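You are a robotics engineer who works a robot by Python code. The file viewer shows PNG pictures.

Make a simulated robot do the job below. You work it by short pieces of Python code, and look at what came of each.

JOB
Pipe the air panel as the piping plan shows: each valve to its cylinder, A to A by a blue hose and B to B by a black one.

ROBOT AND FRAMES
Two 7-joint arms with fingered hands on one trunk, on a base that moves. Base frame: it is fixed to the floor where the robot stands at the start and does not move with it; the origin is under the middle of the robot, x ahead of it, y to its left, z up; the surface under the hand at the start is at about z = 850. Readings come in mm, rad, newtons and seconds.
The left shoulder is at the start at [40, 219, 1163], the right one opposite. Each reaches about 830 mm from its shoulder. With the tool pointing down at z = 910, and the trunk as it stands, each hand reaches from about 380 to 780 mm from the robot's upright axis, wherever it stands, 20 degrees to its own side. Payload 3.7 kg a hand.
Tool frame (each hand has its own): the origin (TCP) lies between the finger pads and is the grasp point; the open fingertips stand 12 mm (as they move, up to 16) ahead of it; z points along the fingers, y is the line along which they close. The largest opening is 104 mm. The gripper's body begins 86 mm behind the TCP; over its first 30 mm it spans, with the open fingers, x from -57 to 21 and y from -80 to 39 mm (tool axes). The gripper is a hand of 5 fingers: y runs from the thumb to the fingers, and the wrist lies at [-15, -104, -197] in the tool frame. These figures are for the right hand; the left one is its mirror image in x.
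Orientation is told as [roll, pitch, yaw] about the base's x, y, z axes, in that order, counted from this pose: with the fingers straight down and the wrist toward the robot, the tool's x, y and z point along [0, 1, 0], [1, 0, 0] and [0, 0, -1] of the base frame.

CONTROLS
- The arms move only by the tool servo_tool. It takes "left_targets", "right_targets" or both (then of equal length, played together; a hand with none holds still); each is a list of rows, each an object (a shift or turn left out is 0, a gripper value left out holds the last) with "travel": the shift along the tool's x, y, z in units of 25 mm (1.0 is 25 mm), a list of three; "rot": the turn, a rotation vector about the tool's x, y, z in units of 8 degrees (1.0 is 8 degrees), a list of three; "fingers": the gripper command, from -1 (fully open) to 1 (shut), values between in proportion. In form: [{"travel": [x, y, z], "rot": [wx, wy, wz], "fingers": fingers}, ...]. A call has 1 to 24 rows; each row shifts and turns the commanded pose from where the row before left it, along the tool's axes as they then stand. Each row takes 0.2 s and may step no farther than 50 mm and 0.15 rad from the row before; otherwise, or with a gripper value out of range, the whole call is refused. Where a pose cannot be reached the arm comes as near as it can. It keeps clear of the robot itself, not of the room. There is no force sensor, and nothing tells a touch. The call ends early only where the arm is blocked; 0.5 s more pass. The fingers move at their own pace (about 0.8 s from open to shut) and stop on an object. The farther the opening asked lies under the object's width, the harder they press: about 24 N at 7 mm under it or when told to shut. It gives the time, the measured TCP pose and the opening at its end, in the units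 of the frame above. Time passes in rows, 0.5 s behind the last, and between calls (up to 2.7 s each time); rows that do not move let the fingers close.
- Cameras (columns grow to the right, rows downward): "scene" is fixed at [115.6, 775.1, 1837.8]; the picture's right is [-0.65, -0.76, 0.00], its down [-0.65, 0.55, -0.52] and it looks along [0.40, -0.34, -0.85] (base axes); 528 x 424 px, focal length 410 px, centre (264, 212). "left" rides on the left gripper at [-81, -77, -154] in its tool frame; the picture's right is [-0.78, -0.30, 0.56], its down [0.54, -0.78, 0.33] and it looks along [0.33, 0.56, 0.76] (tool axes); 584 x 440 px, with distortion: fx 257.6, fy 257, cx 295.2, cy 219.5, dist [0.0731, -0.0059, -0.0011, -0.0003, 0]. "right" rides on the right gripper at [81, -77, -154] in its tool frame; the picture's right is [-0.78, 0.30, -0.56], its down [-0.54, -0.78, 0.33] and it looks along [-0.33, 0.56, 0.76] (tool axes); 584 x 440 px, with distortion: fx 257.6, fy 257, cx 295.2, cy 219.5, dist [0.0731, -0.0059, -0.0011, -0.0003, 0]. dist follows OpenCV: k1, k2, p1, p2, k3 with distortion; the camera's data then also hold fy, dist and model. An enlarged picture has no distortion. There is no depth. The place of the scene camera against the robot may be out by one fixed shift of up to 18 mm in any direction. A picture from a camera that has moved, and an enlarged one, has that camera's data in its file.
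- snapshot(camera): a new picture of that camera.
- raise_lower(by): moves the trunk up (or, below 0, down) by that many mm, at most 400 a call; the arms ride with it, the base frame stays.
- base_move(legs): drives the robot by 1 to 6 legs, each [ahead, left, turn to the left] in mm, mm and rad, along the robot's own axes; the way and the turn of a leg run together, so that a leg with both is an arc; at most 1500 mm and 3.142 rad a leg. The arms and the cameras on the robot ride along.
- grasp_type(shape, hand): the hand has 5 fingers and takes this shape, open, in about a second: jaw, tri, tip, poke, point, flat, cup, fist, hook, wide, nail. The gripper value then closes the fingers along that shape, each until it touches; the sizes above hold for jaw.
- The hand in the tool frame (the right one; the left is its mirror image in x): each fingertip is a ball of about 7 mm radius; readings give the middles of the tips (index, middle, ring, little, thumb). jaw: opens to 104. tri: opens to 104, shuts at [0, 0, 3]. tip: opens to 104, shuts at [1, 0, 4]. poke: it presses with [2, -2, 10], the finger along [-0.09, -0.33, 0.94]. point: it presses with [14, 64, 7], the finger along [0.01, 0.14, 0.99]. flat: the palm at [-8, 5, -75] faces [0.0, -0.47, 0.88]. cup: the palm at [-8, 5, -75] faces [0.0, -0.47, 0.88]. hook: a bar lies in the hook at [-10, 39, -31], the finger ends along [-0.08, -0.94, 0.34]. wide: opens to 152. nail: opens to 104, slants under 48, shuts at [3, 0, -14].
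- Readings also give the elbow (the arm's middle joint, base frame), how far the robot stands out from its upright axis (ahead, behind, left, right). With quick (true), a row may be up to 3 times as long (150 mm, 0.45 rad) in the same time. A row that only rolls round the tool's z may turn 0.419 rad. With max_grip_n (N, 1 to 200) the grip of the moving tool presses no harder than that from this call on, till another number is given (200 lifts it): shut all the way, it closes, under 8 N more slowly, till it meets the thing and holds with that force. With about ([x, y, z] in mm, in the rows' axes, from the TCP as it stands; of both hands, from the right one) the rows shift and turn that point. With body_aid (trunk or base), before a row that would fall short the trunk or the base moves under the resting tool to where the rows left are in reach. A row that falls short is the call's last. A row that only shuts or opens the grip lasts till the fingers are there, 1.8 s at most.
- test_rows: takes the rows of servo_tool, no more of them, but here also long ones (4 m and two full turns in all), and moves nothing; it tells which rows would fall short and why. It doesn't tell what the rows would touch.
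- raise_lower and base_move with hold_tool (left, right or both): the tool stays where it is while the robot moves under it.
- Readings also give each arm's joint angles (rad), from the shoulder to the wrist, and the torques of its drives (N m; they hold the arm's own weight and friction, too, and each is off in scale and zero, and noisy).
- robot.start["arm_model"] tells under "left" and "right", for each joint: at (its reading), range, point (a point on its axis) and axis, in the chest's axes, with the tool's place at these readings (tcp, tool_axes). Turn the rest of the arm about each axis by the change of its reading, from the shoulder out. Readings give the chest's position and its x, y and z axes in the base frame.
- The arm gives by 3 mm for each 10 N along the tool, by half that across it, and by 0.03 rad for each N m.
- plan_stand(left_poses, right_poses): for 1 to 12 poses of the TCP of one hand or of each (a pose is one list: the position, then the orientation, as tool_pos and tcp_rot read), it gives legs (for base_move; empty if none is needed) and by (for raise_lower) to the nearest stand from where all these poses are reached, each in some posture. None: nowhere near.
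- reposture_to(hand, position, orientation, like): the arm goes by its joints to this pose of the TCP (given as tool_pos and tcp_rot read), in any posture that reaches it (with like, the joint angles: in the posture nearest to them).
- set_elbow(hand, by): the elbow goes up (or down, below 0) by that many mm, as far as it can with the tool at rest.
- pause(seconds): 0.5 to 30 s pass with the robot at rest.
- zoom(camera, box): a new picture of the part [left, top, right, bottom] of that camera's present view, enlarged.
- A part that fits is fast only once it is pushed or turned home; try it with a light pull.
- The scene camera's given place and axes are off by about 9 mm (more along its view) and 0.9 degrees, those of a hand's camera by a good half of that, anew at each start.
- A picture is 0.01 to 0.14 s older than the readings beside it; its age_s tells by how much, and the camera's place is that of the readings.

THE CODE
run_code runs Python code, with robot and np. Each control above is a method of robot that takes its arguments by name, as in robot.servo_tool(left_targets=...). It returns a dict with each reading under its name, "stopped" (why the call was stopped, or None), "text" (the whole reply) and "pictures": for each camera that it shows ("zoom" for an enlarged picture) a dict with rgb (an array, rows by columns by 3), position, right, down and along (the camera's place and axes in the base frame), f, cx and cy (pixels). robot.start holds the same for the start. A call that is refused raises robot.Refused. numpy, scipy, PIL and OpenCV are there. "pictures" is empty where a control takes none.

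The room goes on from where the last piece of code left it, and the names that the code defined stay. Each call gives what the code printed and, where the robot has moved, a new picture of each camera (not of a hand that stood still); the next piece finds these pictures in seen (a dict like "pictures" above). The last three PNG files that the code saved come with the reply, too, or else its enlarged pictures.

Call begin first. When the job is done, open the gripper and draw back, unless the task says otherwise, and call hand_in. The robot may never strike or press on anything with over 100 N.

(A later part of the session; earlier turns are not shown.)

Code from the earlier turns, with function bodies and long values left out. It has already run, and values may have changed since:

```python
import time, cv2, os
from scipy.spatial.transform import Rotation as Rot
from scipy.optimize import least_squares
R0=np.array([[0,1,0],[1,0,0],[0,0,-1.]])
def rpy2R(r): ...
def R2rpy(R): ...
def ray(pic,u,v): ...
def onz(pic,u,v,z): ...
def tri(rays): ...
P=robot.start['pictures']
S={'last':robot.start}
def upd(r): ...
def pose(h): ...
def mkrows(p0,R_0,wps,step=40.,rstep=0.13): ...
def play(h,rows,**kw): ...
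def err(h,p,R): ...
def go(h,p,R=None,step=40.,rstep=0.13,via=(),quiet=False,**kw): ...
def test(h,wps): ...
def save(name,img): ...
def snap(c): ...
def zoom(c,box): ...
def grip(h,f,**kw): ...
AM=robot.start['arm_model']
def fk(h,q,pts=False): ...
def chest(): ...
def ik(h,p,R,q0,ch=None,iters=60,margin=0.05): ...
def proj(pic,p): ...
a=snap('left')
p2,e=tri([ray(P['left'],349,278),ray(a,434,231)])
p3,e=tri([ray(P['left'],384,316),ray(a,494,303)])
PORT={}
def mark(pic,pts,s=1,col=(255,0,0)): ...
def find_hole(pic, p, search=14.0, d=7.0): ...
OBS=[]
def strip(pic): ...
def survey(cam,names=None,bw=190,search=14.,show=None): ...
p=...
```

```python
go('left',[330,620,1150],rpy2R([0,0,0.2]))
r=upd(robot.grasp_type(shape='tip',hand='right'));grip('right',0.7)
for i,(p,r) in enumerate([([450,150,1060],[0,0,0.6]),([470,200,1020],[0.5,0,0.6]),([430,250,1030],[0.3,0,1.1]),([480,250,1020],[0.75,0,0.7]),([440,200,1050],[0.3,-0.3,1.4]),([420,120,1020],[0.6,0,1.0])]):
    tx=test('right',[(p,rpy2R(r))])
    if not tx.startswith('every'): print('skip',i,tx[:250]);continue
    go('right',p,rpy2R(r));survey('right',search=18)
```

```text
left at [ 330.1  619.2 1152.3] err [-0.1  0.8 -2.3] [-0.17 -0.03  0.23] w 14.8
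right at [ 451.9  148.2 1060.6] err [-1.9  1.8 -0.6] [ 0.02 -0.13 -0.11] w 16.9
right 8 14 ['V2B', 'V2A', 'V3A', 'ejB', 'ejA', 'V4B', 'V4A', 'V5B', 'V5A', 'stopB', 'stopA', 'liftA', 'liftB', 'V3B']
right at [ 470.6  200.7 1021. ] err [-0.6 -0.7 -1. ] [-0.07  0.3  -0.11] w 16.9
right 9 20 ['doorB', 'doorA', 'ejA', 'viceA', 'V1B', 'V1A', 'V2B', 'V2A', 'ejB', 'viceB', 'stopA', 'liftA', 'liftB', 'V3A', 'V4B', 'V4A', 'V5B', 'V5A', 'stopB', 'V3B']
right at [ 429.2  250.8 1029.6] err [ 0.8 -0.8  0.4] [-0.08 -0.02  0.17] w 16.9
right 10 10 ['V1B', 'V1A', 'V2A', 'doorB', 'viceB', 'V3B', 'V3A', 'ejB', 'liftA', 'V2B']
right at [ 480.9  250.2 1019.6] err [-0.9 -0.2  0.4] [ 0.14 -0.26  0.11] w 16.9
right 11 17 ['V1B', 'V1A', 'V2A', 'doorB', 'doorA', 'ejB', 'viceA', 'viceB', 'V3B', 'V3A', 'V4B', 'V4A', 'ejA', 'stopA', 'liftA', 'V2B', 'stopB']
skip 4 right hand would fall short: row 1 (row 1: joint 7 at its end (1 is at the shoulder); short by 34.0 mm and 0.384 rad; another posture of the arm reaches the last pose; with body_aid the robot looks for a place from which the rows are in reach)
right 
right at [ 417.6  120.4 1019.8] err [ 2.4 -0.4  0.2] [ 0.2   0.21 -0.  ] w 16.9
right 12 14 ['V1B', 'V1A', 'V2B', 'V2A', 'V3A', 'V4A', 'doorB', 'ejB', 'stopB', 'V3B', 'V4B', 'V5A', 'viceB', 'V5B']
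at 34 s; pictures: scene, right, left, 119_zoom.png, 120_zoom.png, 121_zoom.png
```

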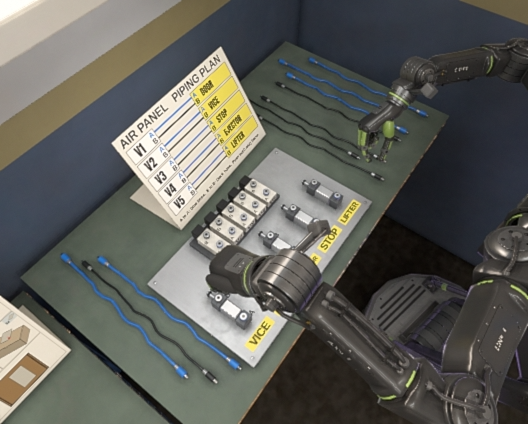

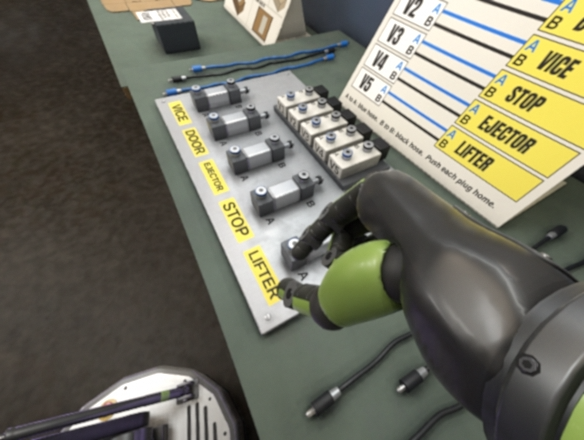

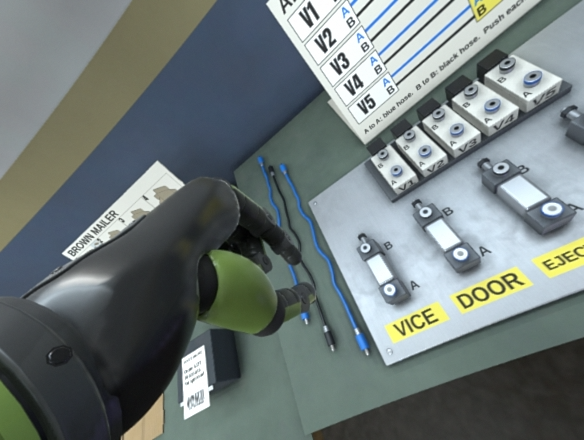

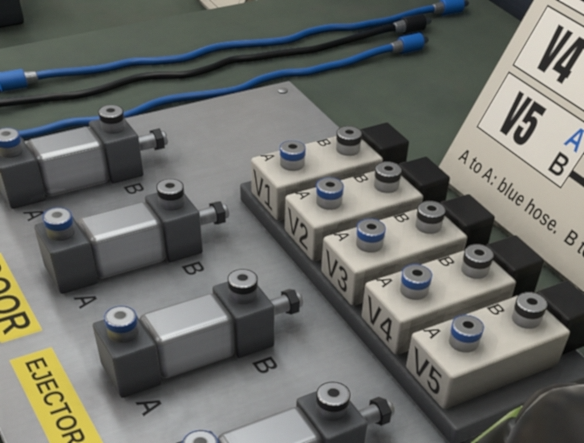

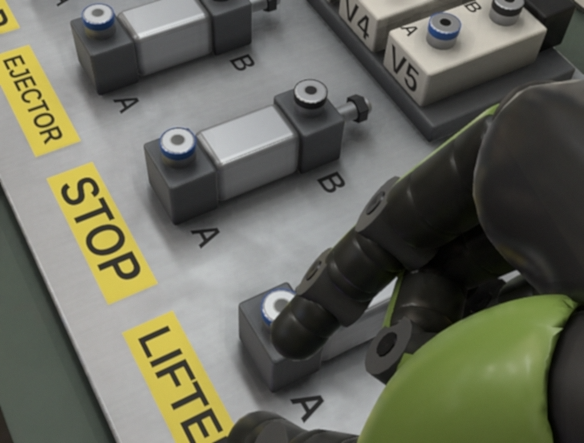

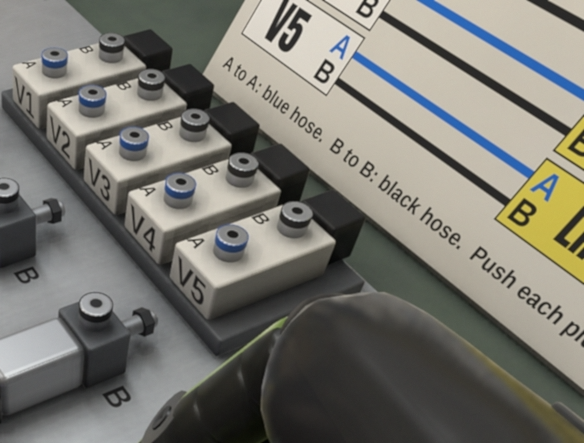

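```python
survey('left',search=18)
NAMES=list(PORT)
CAL={c:np.zeros(7) for c in('left','right','scene')}
def camR(pic):
    M=np.array([pic['right'],pic['down'],pic['along']]).T;u,_,vt=np.linalg.svd(M);return u@vt
def fix(pic,cam,cal=None,extra=None):
    c=CAL[cam] if cal is None else cal
    if extra is not None:c=c+np.r_[extra,0]
    M=camR(pic);M2=M@Rot.from_rotvec(c[3:6]/1000).as_matrix()
    q=dict(pic);q['position']=np.array(pic['position'])+M@c[:3];q['right'],q['down'],q['along']=M2.T
    q['f']=pic['f']*(1+c[6]/1000)
    if 'fy' in pic:q['fy']=pic['fy']*(1+c[6]/1000)
    q['cx']=pic['cx']-0.5;q['cy']=pic['cy']-0.5
    q['cam']=cam
    return q
def bundle(obs,sv=(0.5,1.5),sf=0.01):
    views=sorted({o['view'] for o in obs if o['cam']!='scene'});cams=['left','right','scene']
    x0=np.r_[np.array([PORT[n] for n in NAMES]).ravel(),np.concatenate([CAL[c] for c in cams]),np.zeros(6*len(views))]
    def un(x):return x[:60].reshape(20,3),x[60:81].reshape(3,7),x[81:].reshape(-1,6)
    def res(x,raw=False):
        Pp,C,V=un(x);out=[];cache={}
        for o in obs:
            k=(o['view'],o['pic']['cx'],o['pic']['cy'])
            if k not in cache:cache[k]=fix(o['pic'],o['cam'],C[cams.index(o['cam'])],V[views.index(o['view'])] if o['view'] in views else None)
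            pic=cache[k];p=Pp[NAMES.index(o['name'])]
            e=proj(pic,p)-o['uv']
            out.append(e*((p-pic['position'])@pic['along'])/pic['f'] if raw else e/0.4)
        if raw:return np.array(out)
        return np.r_[np.ravel(out),(C/np.array([8,8,8,15,15,15,sf])).ravel(),(V/np.array([sv[0]]*3+[sv[1]]*3)).ravel()]
    s=least_squares(res,x0,loss='soft_l1',f_scale=2.,max_nfev=25)
    return un(s.x),res(s.x,True),views
t=time.time();(Pp,C,V),E,views=bundle(OBS);print(time.time()-t)
print(C);print(V)
print('rms',np.sqrt((E**2).mean()),[(o['view'],o['name'],e.round(1)) for o,e in zip(OBS,E) if np.hypot(*e)>0.7])
for n,p in zip(NAMES,Pp):print(n,p)
```

```text
left 13 13 ['doorB', 'viceB', 'V1B', 'V1A', 'V2B', 'V2A', 'V3B', 'V3A', 'V4B', 'V4A', 'ejB', 'V5B', 'V5A']
25.819539546966553
[[ -0.6   -4.11  -4.73  -2.72  -0.63 -13.73  -0.  ]
 [ -4.13   0.68  -4.23   6.47   8.34  -3.12  -0.  ]
 [  0.     0.    -0.     0.    -0.    -0.    -0.  ]]
[[-0.18  0.74  0.18 -1.69 -0.51  0.09]
 [ 0.03 -0.39  0.78  0.54 -0.36 -1.6 ]
 [-0.13 -0.21  0.09  0.63  0.21 -0.33]
 [ 0.33 -0.15  0.15  0.34 -0.2   0.48]
 [-0.5  -0.31 -0.55  0.29 -1.41  0.02]
 [-0.24  0.63  0.4  -1.17  0.07  1.23]
 [ 0.58  0.09 -1.22 -0.1   1.63  0.71]
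 [-0.81 -0.17  0.21 -0.24 -0.37 -1.02]
 [ 0.68 -0.18  0.32  0.42  1.35  0.93]
 [-0.08  0.24  0.54 -1.84  0.3   1.08]
 [ 0.35 -0.   -0.5   0.39 -0.73  0.01]
 [-0.2   0.11 -0.68  1.15 -0.37 -1.03]
 [ 0.13 -0.23 -0.16  0.89  0.63 -0.82]]
rms 0.029971826232461196 []
V1B [572.63 555.16 910.93]
V1A [529.74 544.97 910.99]
V2B [584.21 506.4  911.01]
V2A [541.32 496.19 911.09]
V3B [595.82 457.65 911.08]
V3A [552.93 447.45 911.03]
V4B [607.4  408.9  911.14]
V4A [564.5  398.7  911.21]
V5B [618.99 360.16 911.19]
V5A [576.09 349.96 911.15]
doorB [443.76 529.68 902.9 ]
doorA [370.62 512.28 903.01]
ejB [468.11 427.27 903.07]
ejA [394.94 409.88 903.16]
stopB [492.45 324.89 903.19]
viceA [346.19 615.02 902.58]
viceB [419.45 632.1  902.72]
stopA [419.31 307.5  903.17]
liftA [443.64 205.12 903.28]
liftB [516.76 222.53 903.31]
at 34 s; pictures: 125_zoom.png, 126_zoom.png, 127_zoom.png
```

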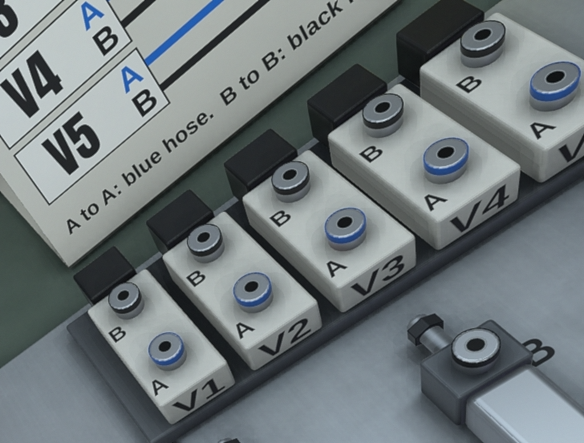

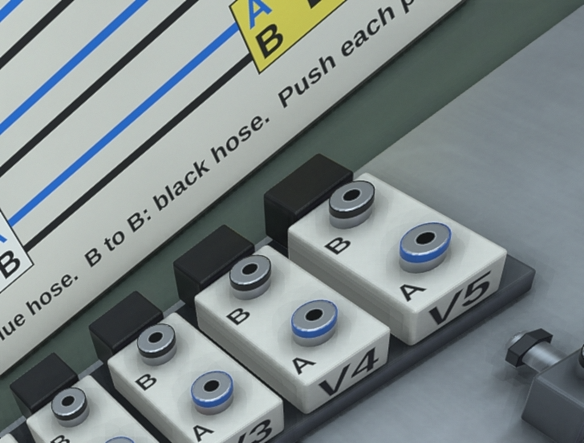

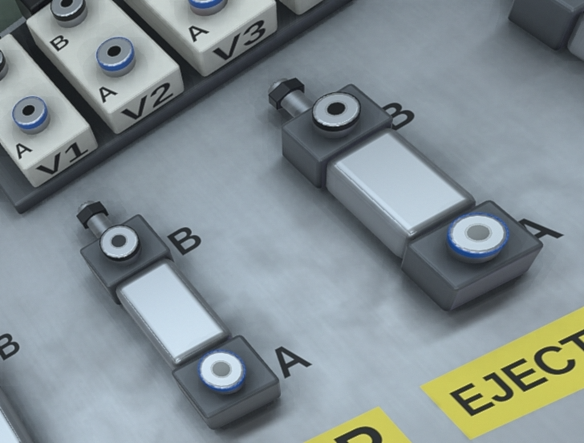

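```python
for n,p in zip(NAMES,Pp):PORT[n]=p.copy()
CAL['left']=C[0].copy();CAL['right']=C[1].copy()
_snap,_zoom=snap,zoom
def snapc(c):return fix(_snap(c),c)
def zoomc(c,box):return fix(_zoom(c,box),c)
go('left',[260,720,1150],rpy2R([0,0,0.6]))
pts=dict(V1B=(413,469),V1A=(440,490),V5B=(506,370),V5A=(532,385),viceB=(437,596),viceA=(487,633),doorA=(541,565),ejA=(589,501),stopA=(632,446))
def fitcam(data,cam,prior=(10,10,10,15,15,15,0.01),sig=0.4):
    def res(x):return np.r_[np.ravel([(proj(fix(pic,cam,x),p)-uv)/sig for pic,p,uv in data]),x/np.array(prior)]
    s=least_squares(res,CAL[cam],loss='soft_l1');return s.x,s.fun[:-7]*sig
CAL['scene'],e=fitcam([(P['scene'],PORT[n],np.array(uv)/2) for n,uv in pts.items()],'scene');print(CAL['scene'],e)
full=snapc('scene');data=[]
for grp in (['V1A','V1B','V2A','V2B','V3A','V3B'],['V4A','V4B','V5A','V5B'],['viceA','viceB'],['doorA','doorB','ejA','ejB'],['stopA','stopB','liftA','liftB']):
    c=np.mean([proj(full,PORT[n]) for n in grp],0)
    raw=_zoom('scene',[c[0]-44,c[1]-35,c[0]+44,c[1]+35]);z=fix(raw,'scene')
    for n in grp:
        b=find_hole(z,PORT[n],8)
        if b is not None:data.append((strip(raw),PORT[n],b[1]))
print(len(data))
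CAL['scene'],e=fitcam(data,'scene',sig=0.15);print(CAL['scene'],e)
```

```text
left at [ 259.7  720.1 1148.6] err [ 0.3 -0.1  1.4] [ 0.09  0.27 -0.29] w 14.8
[  4.9   12.62 -16.57   6.61  12.86  -7.17  -0.  ] [ 0.09  0.62 -0.23 -0.84  0.2  -0.36 -0.07 -0.09  0.35  0.08  0.18  0.12 -0.41 -0.08 -0.37  0.85  0.14 -0.11]
16
[20.37 13.6  -8.2   3.59 -0.42 -2.16  0.  ] [ 0.03  0.01  0.02  0.02  0.06 -0.05  0.03 -0.01 -0.01 -0.03  0.01 -0.01  0.02 -0.02  0.   -0.03  0.01  0.03 -0.02  0.05 -0.08  0.1   0.02  0.02 -0.03 -0.06
 -0.02 -0.05 -0.    0.01 -0.04  0.03]
at 35 s; pictures: scene, left, 132_zoom.png, 133_zoom.png, 134_zoom.png
```

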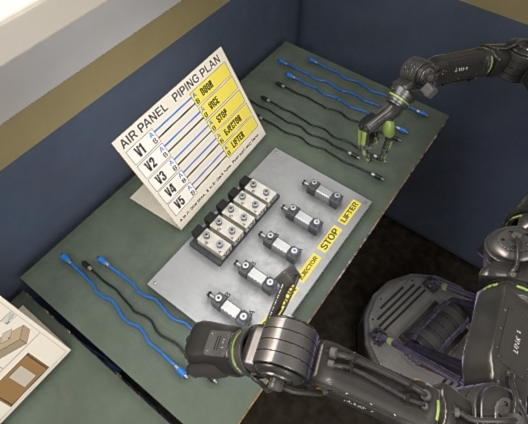

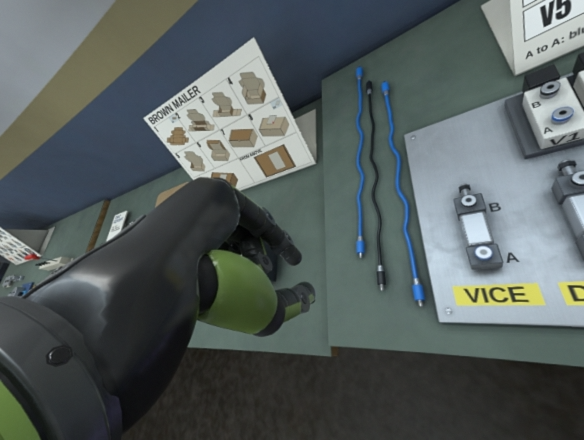

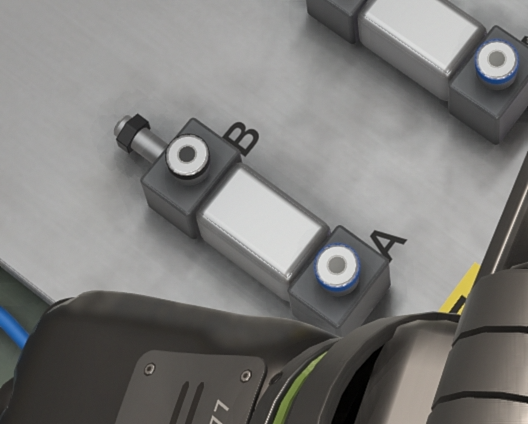

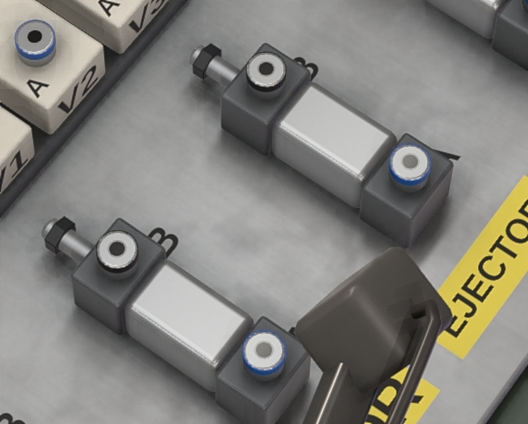

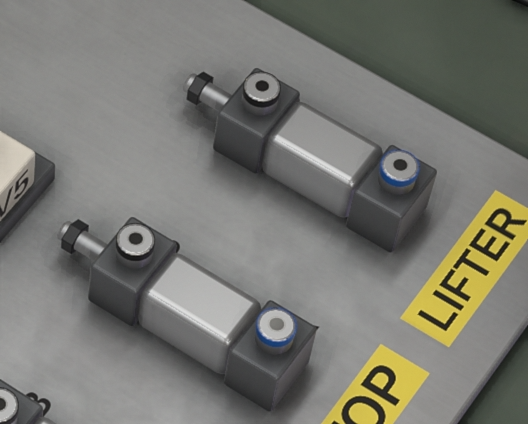

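```python
def look(cam,p,zf=6.):
    full=S.get('full_'+cam)
    key=S['last']['time']
    if full is None or S.get('fullt_'+cam)!=key:
        full=S['full_'+cam]=snapc(cam);S['fullt_'+cam]=key
    H,W=full['rgb'].shape[:2];u,v=proj(full,p);bw,bh=W/zf,H/zf
    l=np.clip(u-bw/2,0,W-bw);t_=np.clip(v-bh/2,0,H-bh)
    return zoomc(cam,[l,t_,l+bw,t_+bh])
def gridim(pic,s=1.5,step=50):
    im=cv2.resize(np.ascontiguousarray(pic['rgb']),None,fx=s,fy=s,interpolation=cv2.INTER_CUBIC)
    return im
sc=snapc('scene');rr=snapc('right')
p,e=tri([ray(sc,377,176),ray(rr,322,405)]);print(p,e)
za=look('right',p,6);zb=look('scene',p,6)
lf=snapc('left');p2=onz(lf,419,293,857);print(p2);zc=look('left',p2,6)
```

```text
[430.28  36.   854.52] [1.558818287389289, 1.5588182873892331]
[285.93 689.48 857.  ]
at 35 s; pictures: 139_zoom.png, 141_zoom.png, 144_zoom.png
```

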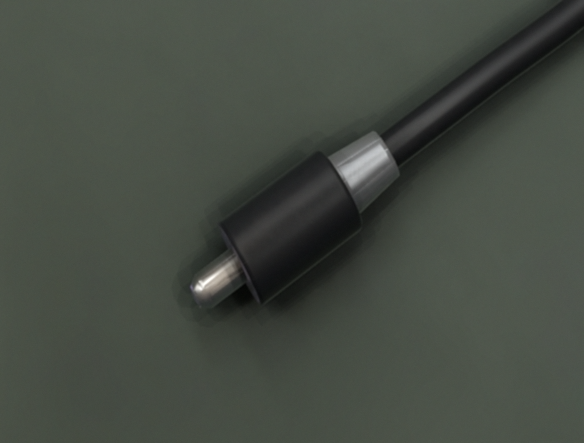

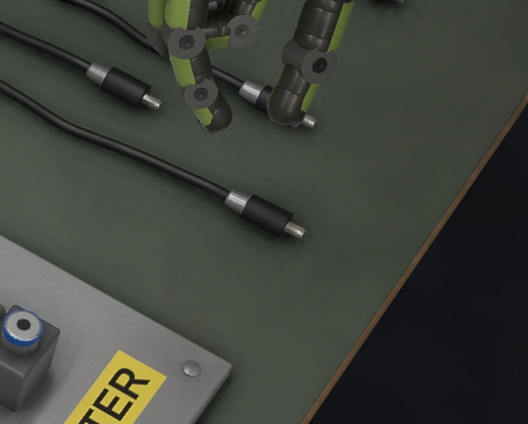

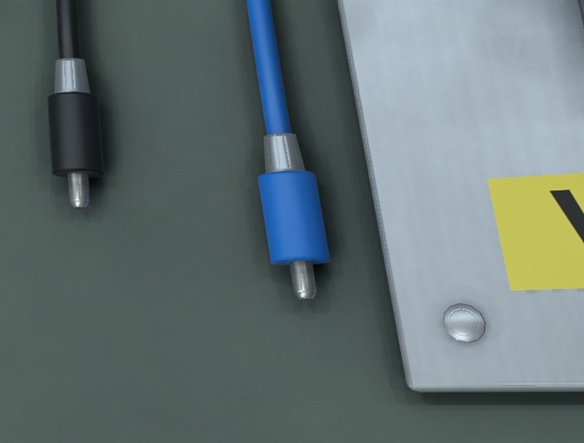

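```python
pts=[]
for n,ua,ub in [('tip',(194,298),(306,234)),('front',(240,263),(285,225)),('back',(343,188),(246,206)),('fer',(388,152),(228,197))]:
    p,e=tri([ray(za,*ua),ray(zb,*ub)]);pts.append(p);print(n,p,e)
print([np.linalg.norm(pts[i+1]-pts[i]) for i in range(3)])
def width(pic,u1,u2,p):
    return np.linalg.norm(ray(pic,*u1)[1]-ray(pic,*u2)[1])*np.linalg.norm(p-pic['position'])
print('body',width(za,(220,222),(262,303),pts[1]),width(zc,(260,220),(323,214),p2),'pin',width(zc,(291,275),(313,273),p2),'hose',width(zc,(257,70),(280,68),p2+[40,8,0]),'fer',width(zc,(265,168),(303,165),p2),width(zc,(263,137),(296,134),p2))
for n,uv in dict(tip=(306,299),front=(301,258),back=(287,176),fer=(279,136)).items():print(n,onz(zc,*uv,857.5))
# room
for n,uv in dict(t1=(22,277),t2=(288,41),t3=(448,115),t4=(243,418),pl1=(148,284),pl2=(254,367),pl3=(371,202),pl4=(277,148),bd1=(181,229),bd2=(266,133),bd3=(131,198)).items():print(n,onz(sc,*uv,850))
za1=zoomc('scene',[100,110,188,180]);za2=zoomc('scene',[190,30,278,100])
```

```text
tip [409.68  32.07 856.79] [0.8463256582410214, 0.8463256582410484]
front [419.67  34.82 855.79] [0.10602839774655225, 0.10602839774631147]
back [440.7   40.12 854.91] [0.47937179985699785, 0.47937179985687106]
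fer [450.31  43.02 855.26] [0.6383963003506133, 0.6383963003505211]
[np.float64(10.408933846604866), np.float64(21.70878386270489), np.float64(10.037157962298808)]
body 13.425897539171352 15.071981357317654 pin 5.205790381079007 hose 5.692639322645041 fer 9.130107468811051 7.982130013676149
tip [267.68 686.17 857.5 ]
front [277.47 688.12 857.5 ]
back [297.45 693.08 857.5 ]
fer [307.46 695.86 857.5 ]
t1 [807.66 977.53 850.  ]
t2 [1082.22 -193.05  850.  ]
t3 [ 449.72 -338.03  850.  ]
t4 [185.27 746.5  850.  ]
pl1 [581.5  739.71 850.  ]
pl2 [250.87 661.55 850.  ]
pl3 [382.28 116.63 850.  ]
pl4 [708.99 189.9  850.  ]
bd1 [661.07 584.36 850.  ]
bd2 [779.09 175.53 850.  ]
bd3 [839.99 636.74 850.  ]
at 35 s; pictures: 145_zoom.png, 146_zoom.png
```

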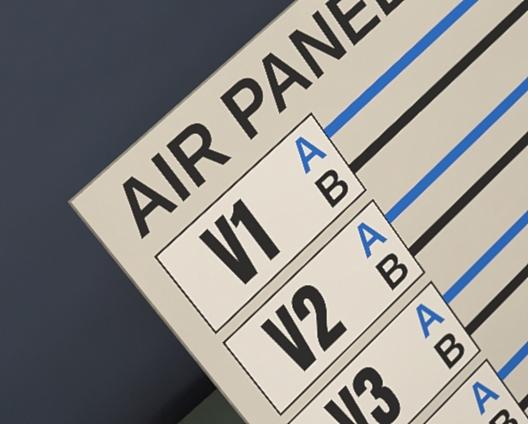

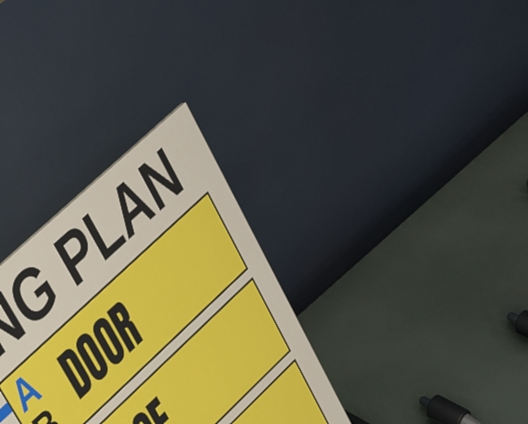

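```python
TH=np.arctan2(*(PORT['V1B']-PORT['V5B'])[[1,0]])-np.pi/2;print(np.degrees(TH))
EU=np.array([np.cos(TH),np.sin(TH),0]);EV=np.array([-np.sin(TH),np.cos(TH),0]);EZ=np.array([0,0,1.])
def uv(p):return np.array([p@EU,p@EV,p[2]])
def W(U,V,z):return U*EU+V*EV+z*EZ
def ori(h,psi,phi,pitch=0):  # psi relative to the panel, phi>0 leans the wrist to the hand's own side
    sg=1 if h=='right' else -1
    return Rot.from_euler('z',TH+np.radians(psi)).as_matrix()@Rot.from_euler('y',np.radians(pitch)).as_matrix()@Rot.from_euler('x',np.radians(sg*phi)).as_matrix()@R0
rs=fix(P['right'],'right');ss=fix(P['scene'],'scene');ls=fix(P['left'],'left')
for n,(u,v) in dict(k1n=(161,297),k1f=(219,103),k2n=(198,245),k2f=(244,88),k3n=(206,289),k3f=(252,115),k4n=(258,299),k4f=(281,132),b1n=(278,304),b1f=(299,144),b2n=(303,279),b2f=(314,135),b3f=(330,166)).items():
    print(n,uv(onz(rs,u,v,856)))
for n,(u,v) in dict(b3n=(421,114),b3f=(313,61),b1n=(403,130),L1n=(181,372),L1f=(65,258),L2n=(210,376),L2f=(86,264),L3n=(234,364),L3f=(102,261)).items():
    print(n,uv(onz(ss,u,v,856)))
print('board top',[uv(tri([ray(ss,*a_),ray(ls,*b_)])[0]) for a_,b_ in [((111,143),(157,151)),((266,133),(404,97))]])
for uvv in [(441,197),(500,240),(470,218)]:print('wall foot',uv(onz(ss,*uvv,0)))
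for uvv in [(228,355),(219,400),(213,438)]:print('wall foot',uv(onz(rs,*uvv,0)))
def chest_at(U,V,hd,z=1162.5):return W(U,V,z),Rot.from_euler('z',TH+np.radians(hd)).as_matrix()
rng=np.random.default_rng(0)
def iks(h,p,R,ch=None,n=25):
    lo,hi=np.array(AM[h]['range']).T;out=[]
    ch=ch if ch is not None else chest()
    for i in range(n):
        q,ok=ik(h,p,R,lo+(hi-lo)*rng.uniform(.1,.9,7),ch)
        if ok:
            js=fk(h,q,True)[2];out.append((min(np.min(q-lo),np.min(hi-q)),q,uv(ch[1]@js[3]+ch[0])))
    out.sort(key=lambda t:-t[0]);return out
for h,p,R,ch in [('right',W(430,-65,856),ori('right',-90,-45),chest_at(0,0,0)),('left',W(430,-65,856),ori('left',90,-45),chest_at(0,0,0)),('right',W(430,-380,856),ori('right',-90,-45),chest_at(0,0,0)),('left',W(440,600,856),ori('left',90,-45),chest_at(0,300,0)),('right',W(440,600,856),ori('right',-90,-45),chest_at(0,600,0))]:
    s=iks(h,p,R,ch);print(h,uv(p),len(s))
    for m,q,e in s[:4]:print('   ',round(m,2),q,e)
```

```text
13.373415477250168
k1n [420.07 -63.47 856.  ]
k1f [865.52 -44.86 856.  ]
k2n [518.17 -92.31 856.  ]
k2f [959.91 -88.91 856.  ]
k3n [ 445.96 -127.67  856.  ]
k3f [ 889.31 -125.9   856.  ]
k4n [ 448.73 -230.02  856.  ]
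k4f [ 891.3  -213.05  856.  ]
b1n [ 448.03 -276.09  856.  ]
b1f [ 887.26 -273.9   856.  ]
b2n [ 512.83 -331.72  856.  ]
b2f [ 954.45 -321.44  856.  ]
b3f [ 873.88 -390.71  856.  ]
b3n [ 432.48 -377.08  856.  ]
b3f [ 864.58 -389.92  856.  ]
b1n [ 448.51 -276.98  856.  ]
L1n [522.98 693.27 856.  ]
L1f [961.43 663.63 856.  ]
L2n [464.52 660.79 856.  ]
L2f [903.6  642.36 856.  ]
L3n [437.09 608.4  856.  ]
L3f [876.52 611.74 856.  ]
board top [array([ 929.68,  424.32, 1111.87]), array([795.07,  -4.67, 854.59])]
wall foot [ 224.84 -832.9     0.  ]
wall foot [-122.69 -764.03    0.  ]
wall foot [  48.75 -798.74    0.  ]
wall foot [ 342.67 -536.86    0.  ]
wall foot [ 174.29 -540.28    0.  ]
wall foot [  51.55 -549.95    0.  ]
right [430. -65. 856.] 0
left [430. -65. 856.] 0
right [ 430. -380.  856.] 16
    0.14 [ 0.92 -0.26  0.76  1.06 -1.71 -1.86  0.6 ] [ 293.28 -152.47  985.9 ]
    0.11 [ 0.9  -0.24  0.71  1.06 -1.66 -1.89  0.59] [ 291.12 -158.3   980.7 ]
    0.1 [ 0.96 -0.3   0.89  1.06 -1.82 -1.8   0.61] [ 298.28 -140.98  998.46]
    0.08 [ 0.88 -0.22  0.65  1.06 -1.61 -1.93  0.59] [ 288.88 -164.93  975.51]
left [440. 600. 856.] 11
    0.13 [ 1.64  0.29 -2.42  1.01 -1.27  1.88 -1.3 ] [ 346.35  595.61 1169.19]
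    0.11 [ 1.62  0.31 -2.37  1.01 -1.3   1.9  -1.3 ] [ 345.31  599.74 1164.93]
    0.1 [ 1.65  0.27 -2.47  1.01  1.92 -1.85  1.83] [ 347.47  590.58 1173.71]
    0.06 [ 1.66  0.26 -2.51  1.01 -1.19  1.83 -1.32] [ 348.22  586.82 1176.97]
right [440. 600. 856.] 0
at 35 s; pictures: none, as the robot has not moved
```

```python
def Q(h):return np.array(S['last'][h+'_joint angles'])
cpos=sc['position'];p=np.array([430,130,1130.])
y=cpos-p;y/=np.linalg.norm(y)
p0,Rc=pose('right')
ax=np.cross(Rc[:,1],y);R1=Rot.from_rotvec(ax/np.linalg.norm(ax)*np.arccos(Rc[:,1]@y)).as_matrix()@Rc
for sp in(-60,-40,-20,0,20,40,60):
    R=R1@Rot.from_euler('y',sp,degrees=True).as_matrix()
    q,ok=ik('right',p,R,Q('right'));print(sp,ok,q,uv(chest()[0]+fk('right',q,True)[2][3]),test('right',[(p,R)])[:60].split('\n')[0])
```

```text
-60 True [ 1.37  0.56 -1.41  2.   -2.5   0.07 -2.95] [ 219.02 -433.26 1117.51] every row is in reach
-40 True [ 2.01  0.42 -2.1   1.76 -2.21 -0.55 -2.65] [ 227.51 -394.62 1285.06] right hand would fall short: row 1 (row 1: joint 7 at its en
-20 True [ 2.11  0.18 -2.35  1.42 -2.3  -1.03 -2.2 ] [ 247.46 -326.64 1318.64] right hand would fall short: row 1 (row 1: joint 7 at its en
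0 False [ 0.98 -0.35 -0.1   1.81 -1.54  1.91 -2.95] [ 264.96 -173.22 1021.57] right hand would fall short: row 1 (row 1: joint 7 at its en
20 False [ 0.95 -0.35 -0.07  1.58 -1.41  1.96 -2.95] [ 259.72 -172.46 1012.34] right hand would fall short: row 1 (row 1: joint 7 at its en
40 False [ 0.94 -0.35 -0.13  1.3  -1.19  1.96 -2.95] [ 258.23 -171.09 1010.2 ] right hand would fall short: row 1 (row 1: joint 7 at its en
60 False [ 0.94 -0.35 -0.25  1.05 -0.93  1.96 -2.95] [ 258.27 -168.76 1011.02] right hand would fall short: row 1 (row 1: joint 7 at its en
at 35 s; pictures: scene
```

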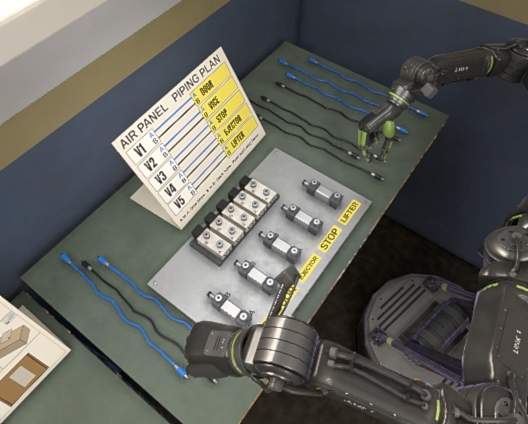

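```python
z=zoomc('scene',[330,0,528,260]);save('w1.png',(255*(z['rgb']/255.)**0.55).astype(np.uint8))
save('w2.png',cv2.resize((255*(P['right']['rgb']/255.)**0.55).astype(np.uint8),None,fx=1.5,fy=1.5))
print(z['rgb'].shape)
```

```text
(424, 528, 3)
at 35 s; pictures: w1.png, w2.png
```

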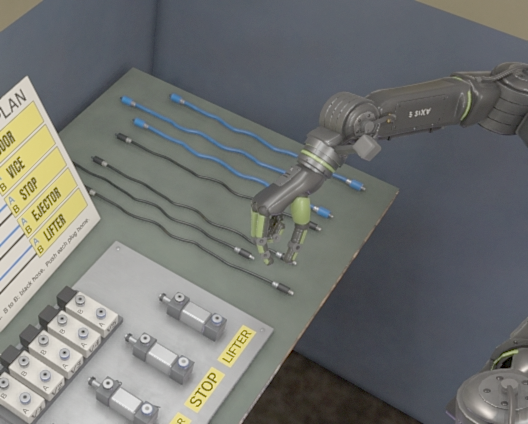

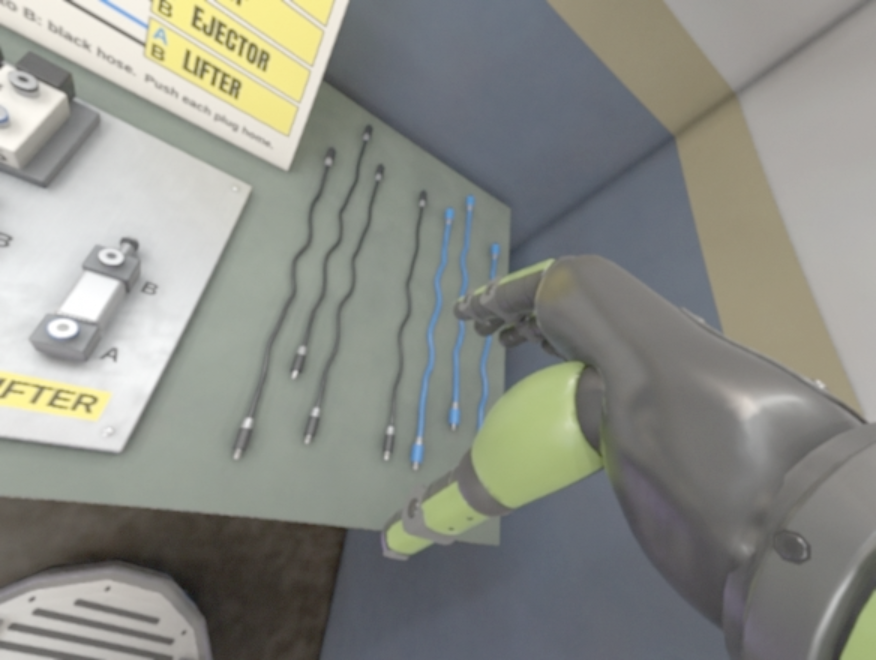

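```python
print([uv(onz(z,*q,0)) for q in[(296,355),(350,385),(415,421)]])
p=np.array([400,230,1150.])
y=cpos-p;y/=np.linalg.norm(y)
ax=np.cross(Rc[:,1],y);R1=Rot.from_rotvec(ax/np.linalg.norm(ax)*np.arccos(Rc[:,1]@y)).as_matrix()@Rc
for sp in(-75,-60):
    R=R1@Rot.from_euler('y',sp,degrees=True).as_matrix()
    q,ok=ik('right',p,R,Q('right'));print(sp,ok,q,uv(chest()[0]+fk('right',q,True)[2][3]),test('right',[(p,R)])[:60].split('\n')[0],R)
```

```text
[array([ 405.54, -539.22,    0.  ]), array([ 218.92, -541.24,    0.  ]), array([   7.28, -543.89,    0.  ])]
-75 False [ 1.17  0.19 -1.17  1.95 -2.81  0.42 -2.95] [ 263.26 -330.08 1053.87] right hand would fall short: row 1 (row 1: joint 5, 7 at its [[-0.63 -0.33  0.7 ]
 [ 0.45  0.58  0.68]
 [-0.63  0.74 -0.22]]
-60 True [ 1.22  0.21 -1.26  1.92 -2.81  0.3  -2.81] [ 265.63 -337.33 1067.43] every row is in reach [[-0.79 -0.33  0.51]
 [ 0.26  0.58  0.77]
 [-0.56  0.74 -0.37]]
at 35 s; pictures: scene
```

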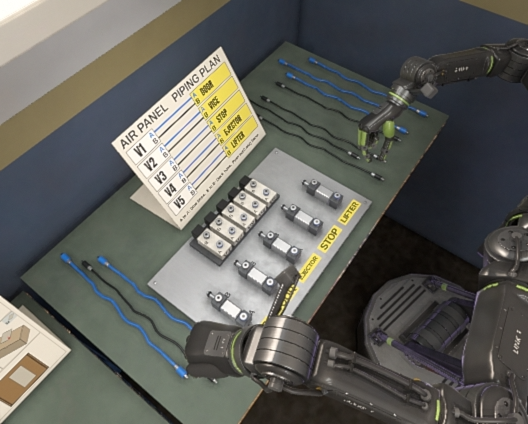

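```python
go('right',p,R)
def toolgrid(pic,h,s=2,plane='xz',rngx=range(-80,141,20),rngz=range(-220,41,20),off=0):
    p0,R_=pose(h);im=cv2.resize((255*(pic['rgb']/255.)**0.6).astype(np.uint8),None,fx=s,fy=s,interpolation=cv2.INTER_CUBIC)
    f=lambda a,b:tuple(int(t) for t in (proj(pic,p0+R_@(np.array([a,off,b]) if plane=='xz' else np.array([off,a,b])))*s))
    for a_ in rngx:
        cv2.line(im,f(a_,rngz[0]),f(a_,rngz[-1]),(255,255,0) if a_ else (255,0,0),1);cv2.putText(im,str(a_),f(a_,rngz[-1]),0,0.45,(255,0,0),1)
    for b in rngz:
        cv2.line(im,f(rngx[0],b),f(rngx[-1],b),(255,255,0) if b else (255,0,0),1);cv2.putText(im,str(b),f(rngx[0],b),0,0.45,(0,0,255),1)
    return im
p0,R_=pose('right');z=look('scene',p0+R_@[20,-20,-90],2.6)
save('g1.png',toolgrid(z,'right'))
z=look('scene',p0+R_@[-10,0,-30],6)
save('g2.png',toolgrid(z,'right',rngx=range(-70,41,10),rngz=range(-90,21,10),off=10))
```

```text
right at [ 401.   228.8 1150.2] err [-1.   1.2 -0.2] [-0.24  0.21 -0.09] w 16.9
at 38 s; pictures: scene, right, g1.png, g2.png
```

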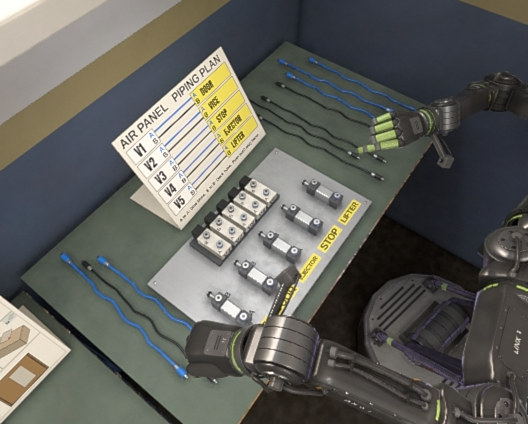

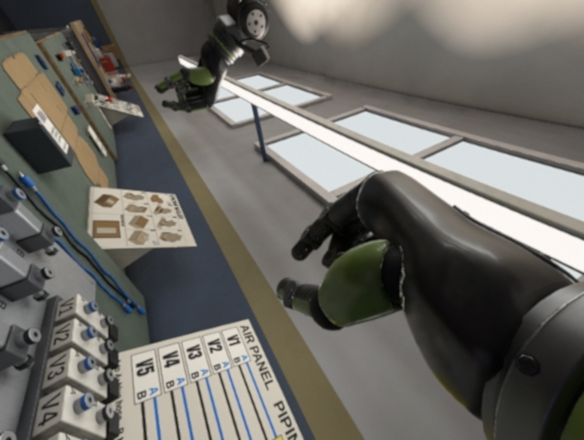

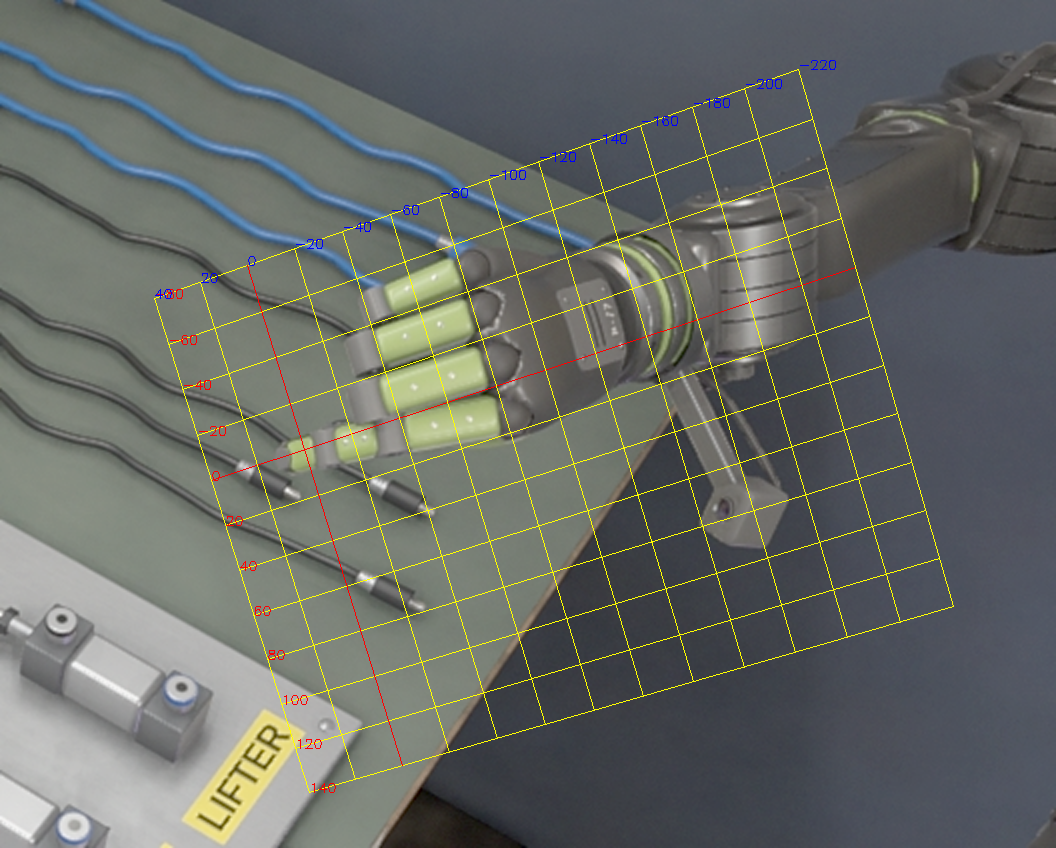

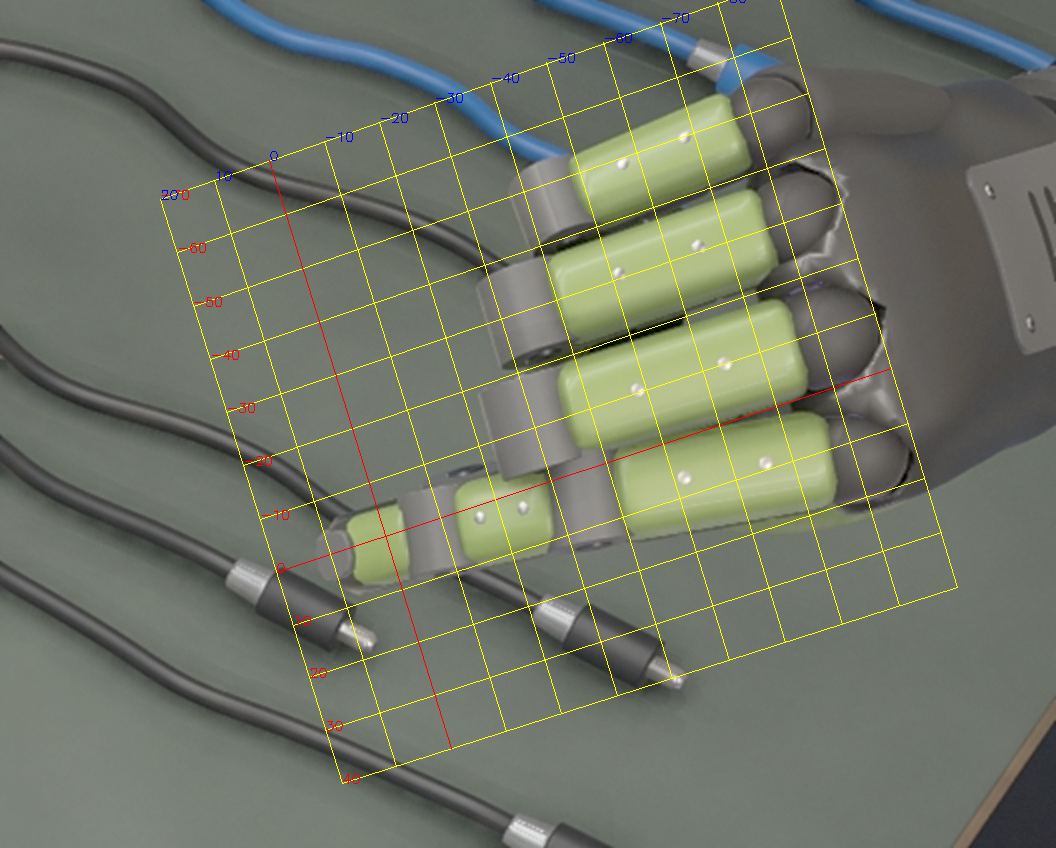

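```python
_AX={h:np.array(AM[h]['axis'])/np.linalg.norm(AM[h]['axis'],axis=1)[:,None] for h in AM}
_K={h:[np.array([[0,-a[2],a[1]],[a[2],0,-a[0]],[-a[1],a[0],0]]) for a in _AX[h]] for h in AM}
_K2={h:[k@k for k in _K[h]] for h in AM};_PT={h:np.array(AM[h]['point']) for h in AM};_I=np.eye(3)
def fk(h,q,pts=False):
    m=AM[h];R=_I;t=np.zeros(3);js=[];ax=[];d=np.array(q)-m['at'];s,c=np.sin(d),1-np.cos(d)
    for i in range(7):
        p=_PT[h][i];js.append(R@p+t);ax.append(R@_AX[h][i])
        Ri=_I+s[i]*_K[h][i]+c[i]*_K2[h][i]
        t=t+R@(p-Ri@p);R=R@Ri
    p=R@np.array(m['tcp'])+t;Rt=R@np.array(m['tool_axes']).T
    return (p,Rt,np.array(js),np.array(ax)) if pts else (p,Rt)
def best_ik(h,p,R,ch,n=14,elb=1000):
    s=[t for t in iks(h,p,R,ch,n) if t[2][2]>elb]
    return s[0] if s else None
t=time.time()
for hd in(0,-25,-50):
  for z_ in(1162,1230):
    for dv in(200,300,400):
        b=best_ik('right',W(430,-dv,860),ori('right',-90,-48),chest_at(-20,0,hd,z_))
        print(hd,z_,dv,None if b is None else (round(b[0],2),b[1],b[2].round()))
print(time.time()-t)
```

```text
0 1162 200 None
0 1162 300 (np.float64(0.09), array([ 1.61,  0.22, -2.47,  0.86, -1.22,  1.92, -1.42]), array([ 331., -278., 1158.]))
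0 1162 400 (np.float64(0.19), array([ 1.09, -0.21,  1.04,  0.82,  1.21,  1.79, -2.45]), array([ 302., -172., 1027.]))
0 1230 200 (np.float64(0.07), array([ 1.33, -0.32,  2.5 ,  0.38,  0.05,  1.85, -1.68]), array([ 310., -132., 1142.]))
0 1230 300 (np.float64(0.09), array([ 1.41, -0.23,  2.48,  0.61,  0.01,  1.63, -1.82]), array([ 323., -161., 1164.]))
0 1230 400 (np.float64(0.08), array([ 0.95, -0.  ,  0.51,  0.55, -1.31, -1.93,  0.91]), array([ 286., -230., 1059.]))
-25 1162 200 None
-25 1162 300 None
-25 1162 400 None
-25 1230 200 None
-25 1230 300 None
-25 1230 400 None
-50 1162 200 None
-50 1162 300 None
-50 1162 400 None
-50 1230 200 None
-50 1230 300 None
-50 1230 400 None
9.408342599868774
at 38 s; pictures: none, as the robot has not moved
```

```python
t=time.time()
for hd in(0,20,40):
  for z_ in(1162,1230):
    for dv in(300,400,500):
        s=[t for t in iks('right',W(450,-dv,860),ori('right',-90,-47),chest_at(0,0,hd,z_),20) if t[2][2]>1000]
        print(hd,z_,dv,len(s))
        seenf=set()
        for b in s:
            k=(b[1][2]>0,b[1][5]>0)
            if k not in seenf: seenf.add(k);print('     ',round(b[0],2),b[1],b[2].round())
print(time.time()-t)
```

```text
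0 1162 300 5
      0.05 [ 1.63  0.21 -2.52  0.89 -1.18  1.88 -1.4 ] [ 351. -276. 1165.]
0 1162 400 12
      0.22 [ 1.55 -0.18  2.28  0.85  0.1   1.47 -2.07] [ 353. -179. 1144.]
      0.15 [ 1.02 -0.18  0.85  0.85 -1.76 -1.86  0.66] [ 314. -180. 1010.]
      0.1 [ 1.57  0.44 -2.34  0.85  1.66 -1.9   1.59] [ 332. -342. 1149.]
      0.1 [ 1.57  0.44 -2.33  0.85 -1.5   1.91 -1.55] [ 332. -343. 1148.]
0 1162 500 14
      0.41 [ 1.3   0.01  1.62  0.61 -2.44 -1.55  0.79] [ 344. -243. 1078.]
      0.16 [ 1.04  0.14  0.6   0.61  1.73  1.85 -2.47] [ 316. -276. 1018.]
      0.15 [ 1.47  0.55 -2.19  0.61 -1.74  1.86 -1.82] [ 315. -372. 1122.]
      0.06 [ 1.37  0.58 -1.85  0.61  1.11 -1.94  1.29] [ 308. -379. 1103.]
0 1230 300 14
      0.09 [ 0.97 -0.28  0.85  0.65 -1.69 -1.92  0.98] [ 301. -147. 1068.]
      0.07 [ 1.43 -0.24  2.49  0.66  0.    1.6  -1.8 ] [ 344. -158. 1171.]
      0.06 [ 1.35  0.22 -2.17  0.65 -1.54  1.95 -1.44] [ 342. -274. 1152.]
      0.05 [ 1.35  0.22 -2.14  0.65  1.58 -1.96  1.7 ] [ 341. -275. 1150.]
0 1230 400 10
      0.24 [ 1.03 -0.12  1.01  0.59 -1.8  -1.77  0.89] [ 315. -201. 1076.]
      0.16 [ 0.97 -0.07  0.74  0.6   1.6   1.85 -2.26] [ 308. -213. 1062.]
      0.13 [ 1.4   0.32 -2.43  0.6  -1.4   1.79 -1.62] [ 337. -308. 1163.]
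      0.08 [ 1.29  0.39 -1.96  0.6   1.31 -1.93  1.51] [ 324. -326. 1140.]
0 1230 500 0
20 1162 300 6
      0.22 [ 1.7  -0.13  2.35  1.37  0.15  1.25 -1.99] [ 399.  -61. 1189.]
      0.08 [ 1.2  -0.32  1.52  1.37 -2.23 -1.54  0.66] [ 353.  -20. 1052.]
      0.08 [ 1.69  0.87 -2.33  1.37  1.76 -1.93  2.03] [ 393. -341. 1174.]
      0.07 [ 1.69  0.88 -2.33  1.37 -1.39  1.94 -1.12] [ 393. -342. 1174.]
20 1162 400 9
      0.41 [ 1.57  0.01  2.12  1.31  0.3   1.17 -2.24] [ 416. -104. 1152.]
      0.33 [ 1.38 -0.07  1.83  1.31 -2.5  -1.27  0.69] [ 403.  -84. 1098.]
      0.06 [ 1.66  1.08 -2.27  1.31  1.52 -1.95  1.81] [ 358. -396. 1163.]
      0.05 [ 1.64  1.09 -2.24  1.31 -1.63  1.96 -1.33] [ 357. -397. 1161.]
20 1162 500 13
      0.56 [ 1.24  0.17  1.66  1.13 -2.3  -1.29  0.53] [ 411. -165. 1059.]
      0.21 [ 1.68  0.38  2.36  1.13 -0.15  1.12 -2.1 ] [ 428. -218. 1180.]
      0.14 [ 1.62  1.2  -2.26  1.13 -1.78  1.86 -1.6 ] [ 333. -422. 1156.]
      0.11 [ 1.56  1.21 -2.15  1.13  1.32 -1.89  1.54] [ 330. -425. 1149.]
20 1230 300 11
      0.18 [ 0.88 -0.23  1.19  1.22 -1.85 -1.73  0.7 ] [ 326.  -60. 1037.]
      0.16 [ 1.47  0.82 -2.24  1.22 -1.44  1.85 -1.14] [ 400. -324. 1194.]
      0.15 [ 0.95 -0.25  1.31  1.22  1.19  1.66 -2.42] [ 333.  -51. 1054.]
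      0.11 [ 1.41  0.84 -2.12  1.22  1.63 -1.9   2.01] [ 395. -332. 1184.]
20 1230 400 14
      0.36 [ 1.18 -0.04  1.76  1.16 -2.32 -1.32  0.75] [ 389. -101. 1107.]
      0.2 [ 1.51  0.14  2.36  1.16  0.09  1.14 -2.01] [ 423. -142. 1198.]
      0.18 [ 1.52  0.95 -2.38  1.16 -1.51  1.74 -1.34] [ 380. -363. 1205.]
      0.15 [ 1.53  0.94 -2.41  1.16  1.65 -1.73  1.8 ] [ 382. -361. 1208.]
20 1230 500 12
      0.62 [ 1.1   0.22  1.69  0.95 -2.23 -1.31  0.67] [ 397. -186. 1090.]
      0.37 [ 0.78  0.28  1.11  0.96  1.57  1.64 -2.59] [ 351. -218. 1023.]
      0.28 [ 1.34  1.09 -2.14  0.96  1.4  -1.73  1.55] [ 350. -399. 1183.]
      0.18 [ 1.15  1.13 -1.78  0.96 -1.92  1.82 -1.62] [ 337. -409. 1164.]
40 1162 300 7
      0.17 [ 1.57  0.11  2.09  1.65 -2.69 -1.06  0.84] [ 445.   17. 1152.]
      0.14 [ 1.88  0.36  2.42  1.65 -0.18  1.   -1.81] [ 468.  -59. 1238.]
      0.05 [-1.05  2.52 -0.49  1.65  2.49 -1.14  1.69] [ 470. -147. 1271.]
40 1162 400 9
      0.63 [ 1.06  0.23  1.67  1.54 -2.05 -1.31  0.33] [ 433.  -44. 1013.]
      0.41 [ 1.65  0.43  2.16  1.54  0.19  0.91 -2.25] [ 482.  -77. 1173.]
      0.16 [ 0.37  1.71 -1.08  1.54 -1.64  1.84 -1.3 ] [ 375. -388. 1189.]
      0.05 [-1.1   2.41 -0.7   1.54  2.54 -1.02  1.46] [ 475. -179. 1252.]
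40 1162 500 11
      0.76 [ 0.99  0.51  1.73  1.31 -2.01 -1.24  0.28] [ 452. -133. 1014.]
      0.53 [-0.62  1.95 -0.76  1.32  1.94 -1.29  1.53] [ 420. -327. 1239.]
      0.5 [-0.11  1.82 -0.96  1.32 -1.48  1.51 -1.56] [ 386. -372. 1221.]
      0.45 [ 1.57  0.69  2.12  1.32  0.2   0.9  -2.37] [ 489. -159. 1151.]
40 1230 300 10
      0.49 [ 1.31  0.09  2.06  1.51  0.71  1.13 -2.34] [ 431.   15. 1141.]
      0.44 [ 1.21  0.04  1.94  1.51 -2.28 -1.21  0.71] [ 417.   20. 1113.]
      0.07 [ 0.68  1.41 -1.32  1.51  1.47 -1.94  2.09] [ 407. -352. 1180.]
      0.05 [ 1.67  1.34 -2.51  1.51 -1.46  1.73 -1.05] [ 434. -324. 1222.]
40 1230 400 8
      0.27 [ 1.37  1.54 -2.19  1.4   1.47 -1.73  1.86] [ 392. -373. 1213.]
      0.2 [-0.37  1.51 -0.37  1.4  -1.75  1.8  -1.29] [ 381. -381. 1200.]
      0.11 [-1.05  1.69  0.1   1.4  -1.54  1.62 -1.28] [ 408. -357. 1233.]
      0.05 [-1.1   1.66  0.2   1.4   1.55 -1.66  1.86] [ 403. -363. 1226.]
40 1230 500 12
      0.66 [ 0.74  0.49  1.71  1.16 -1.79 -1.35  0.41] [ 417. -155. 1029.]
      0.47 [-0.26  1.6  -0.74  1.16 -1.63  1.54 -1.54] [ 386. -380. 1221.]
      0.46 [ 0.22  1.59 -1.2   1.16  1.49 -1.55  1.6 ] [ 383. -382. 1219.]
      0.19 [ 1.44  0.79  2.38  1.16  0.02  0.9  -2.16] [ 483. -189. 1188.]
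8.432908535003662
at 38 s; pictures: none, as the robot has not moved
```

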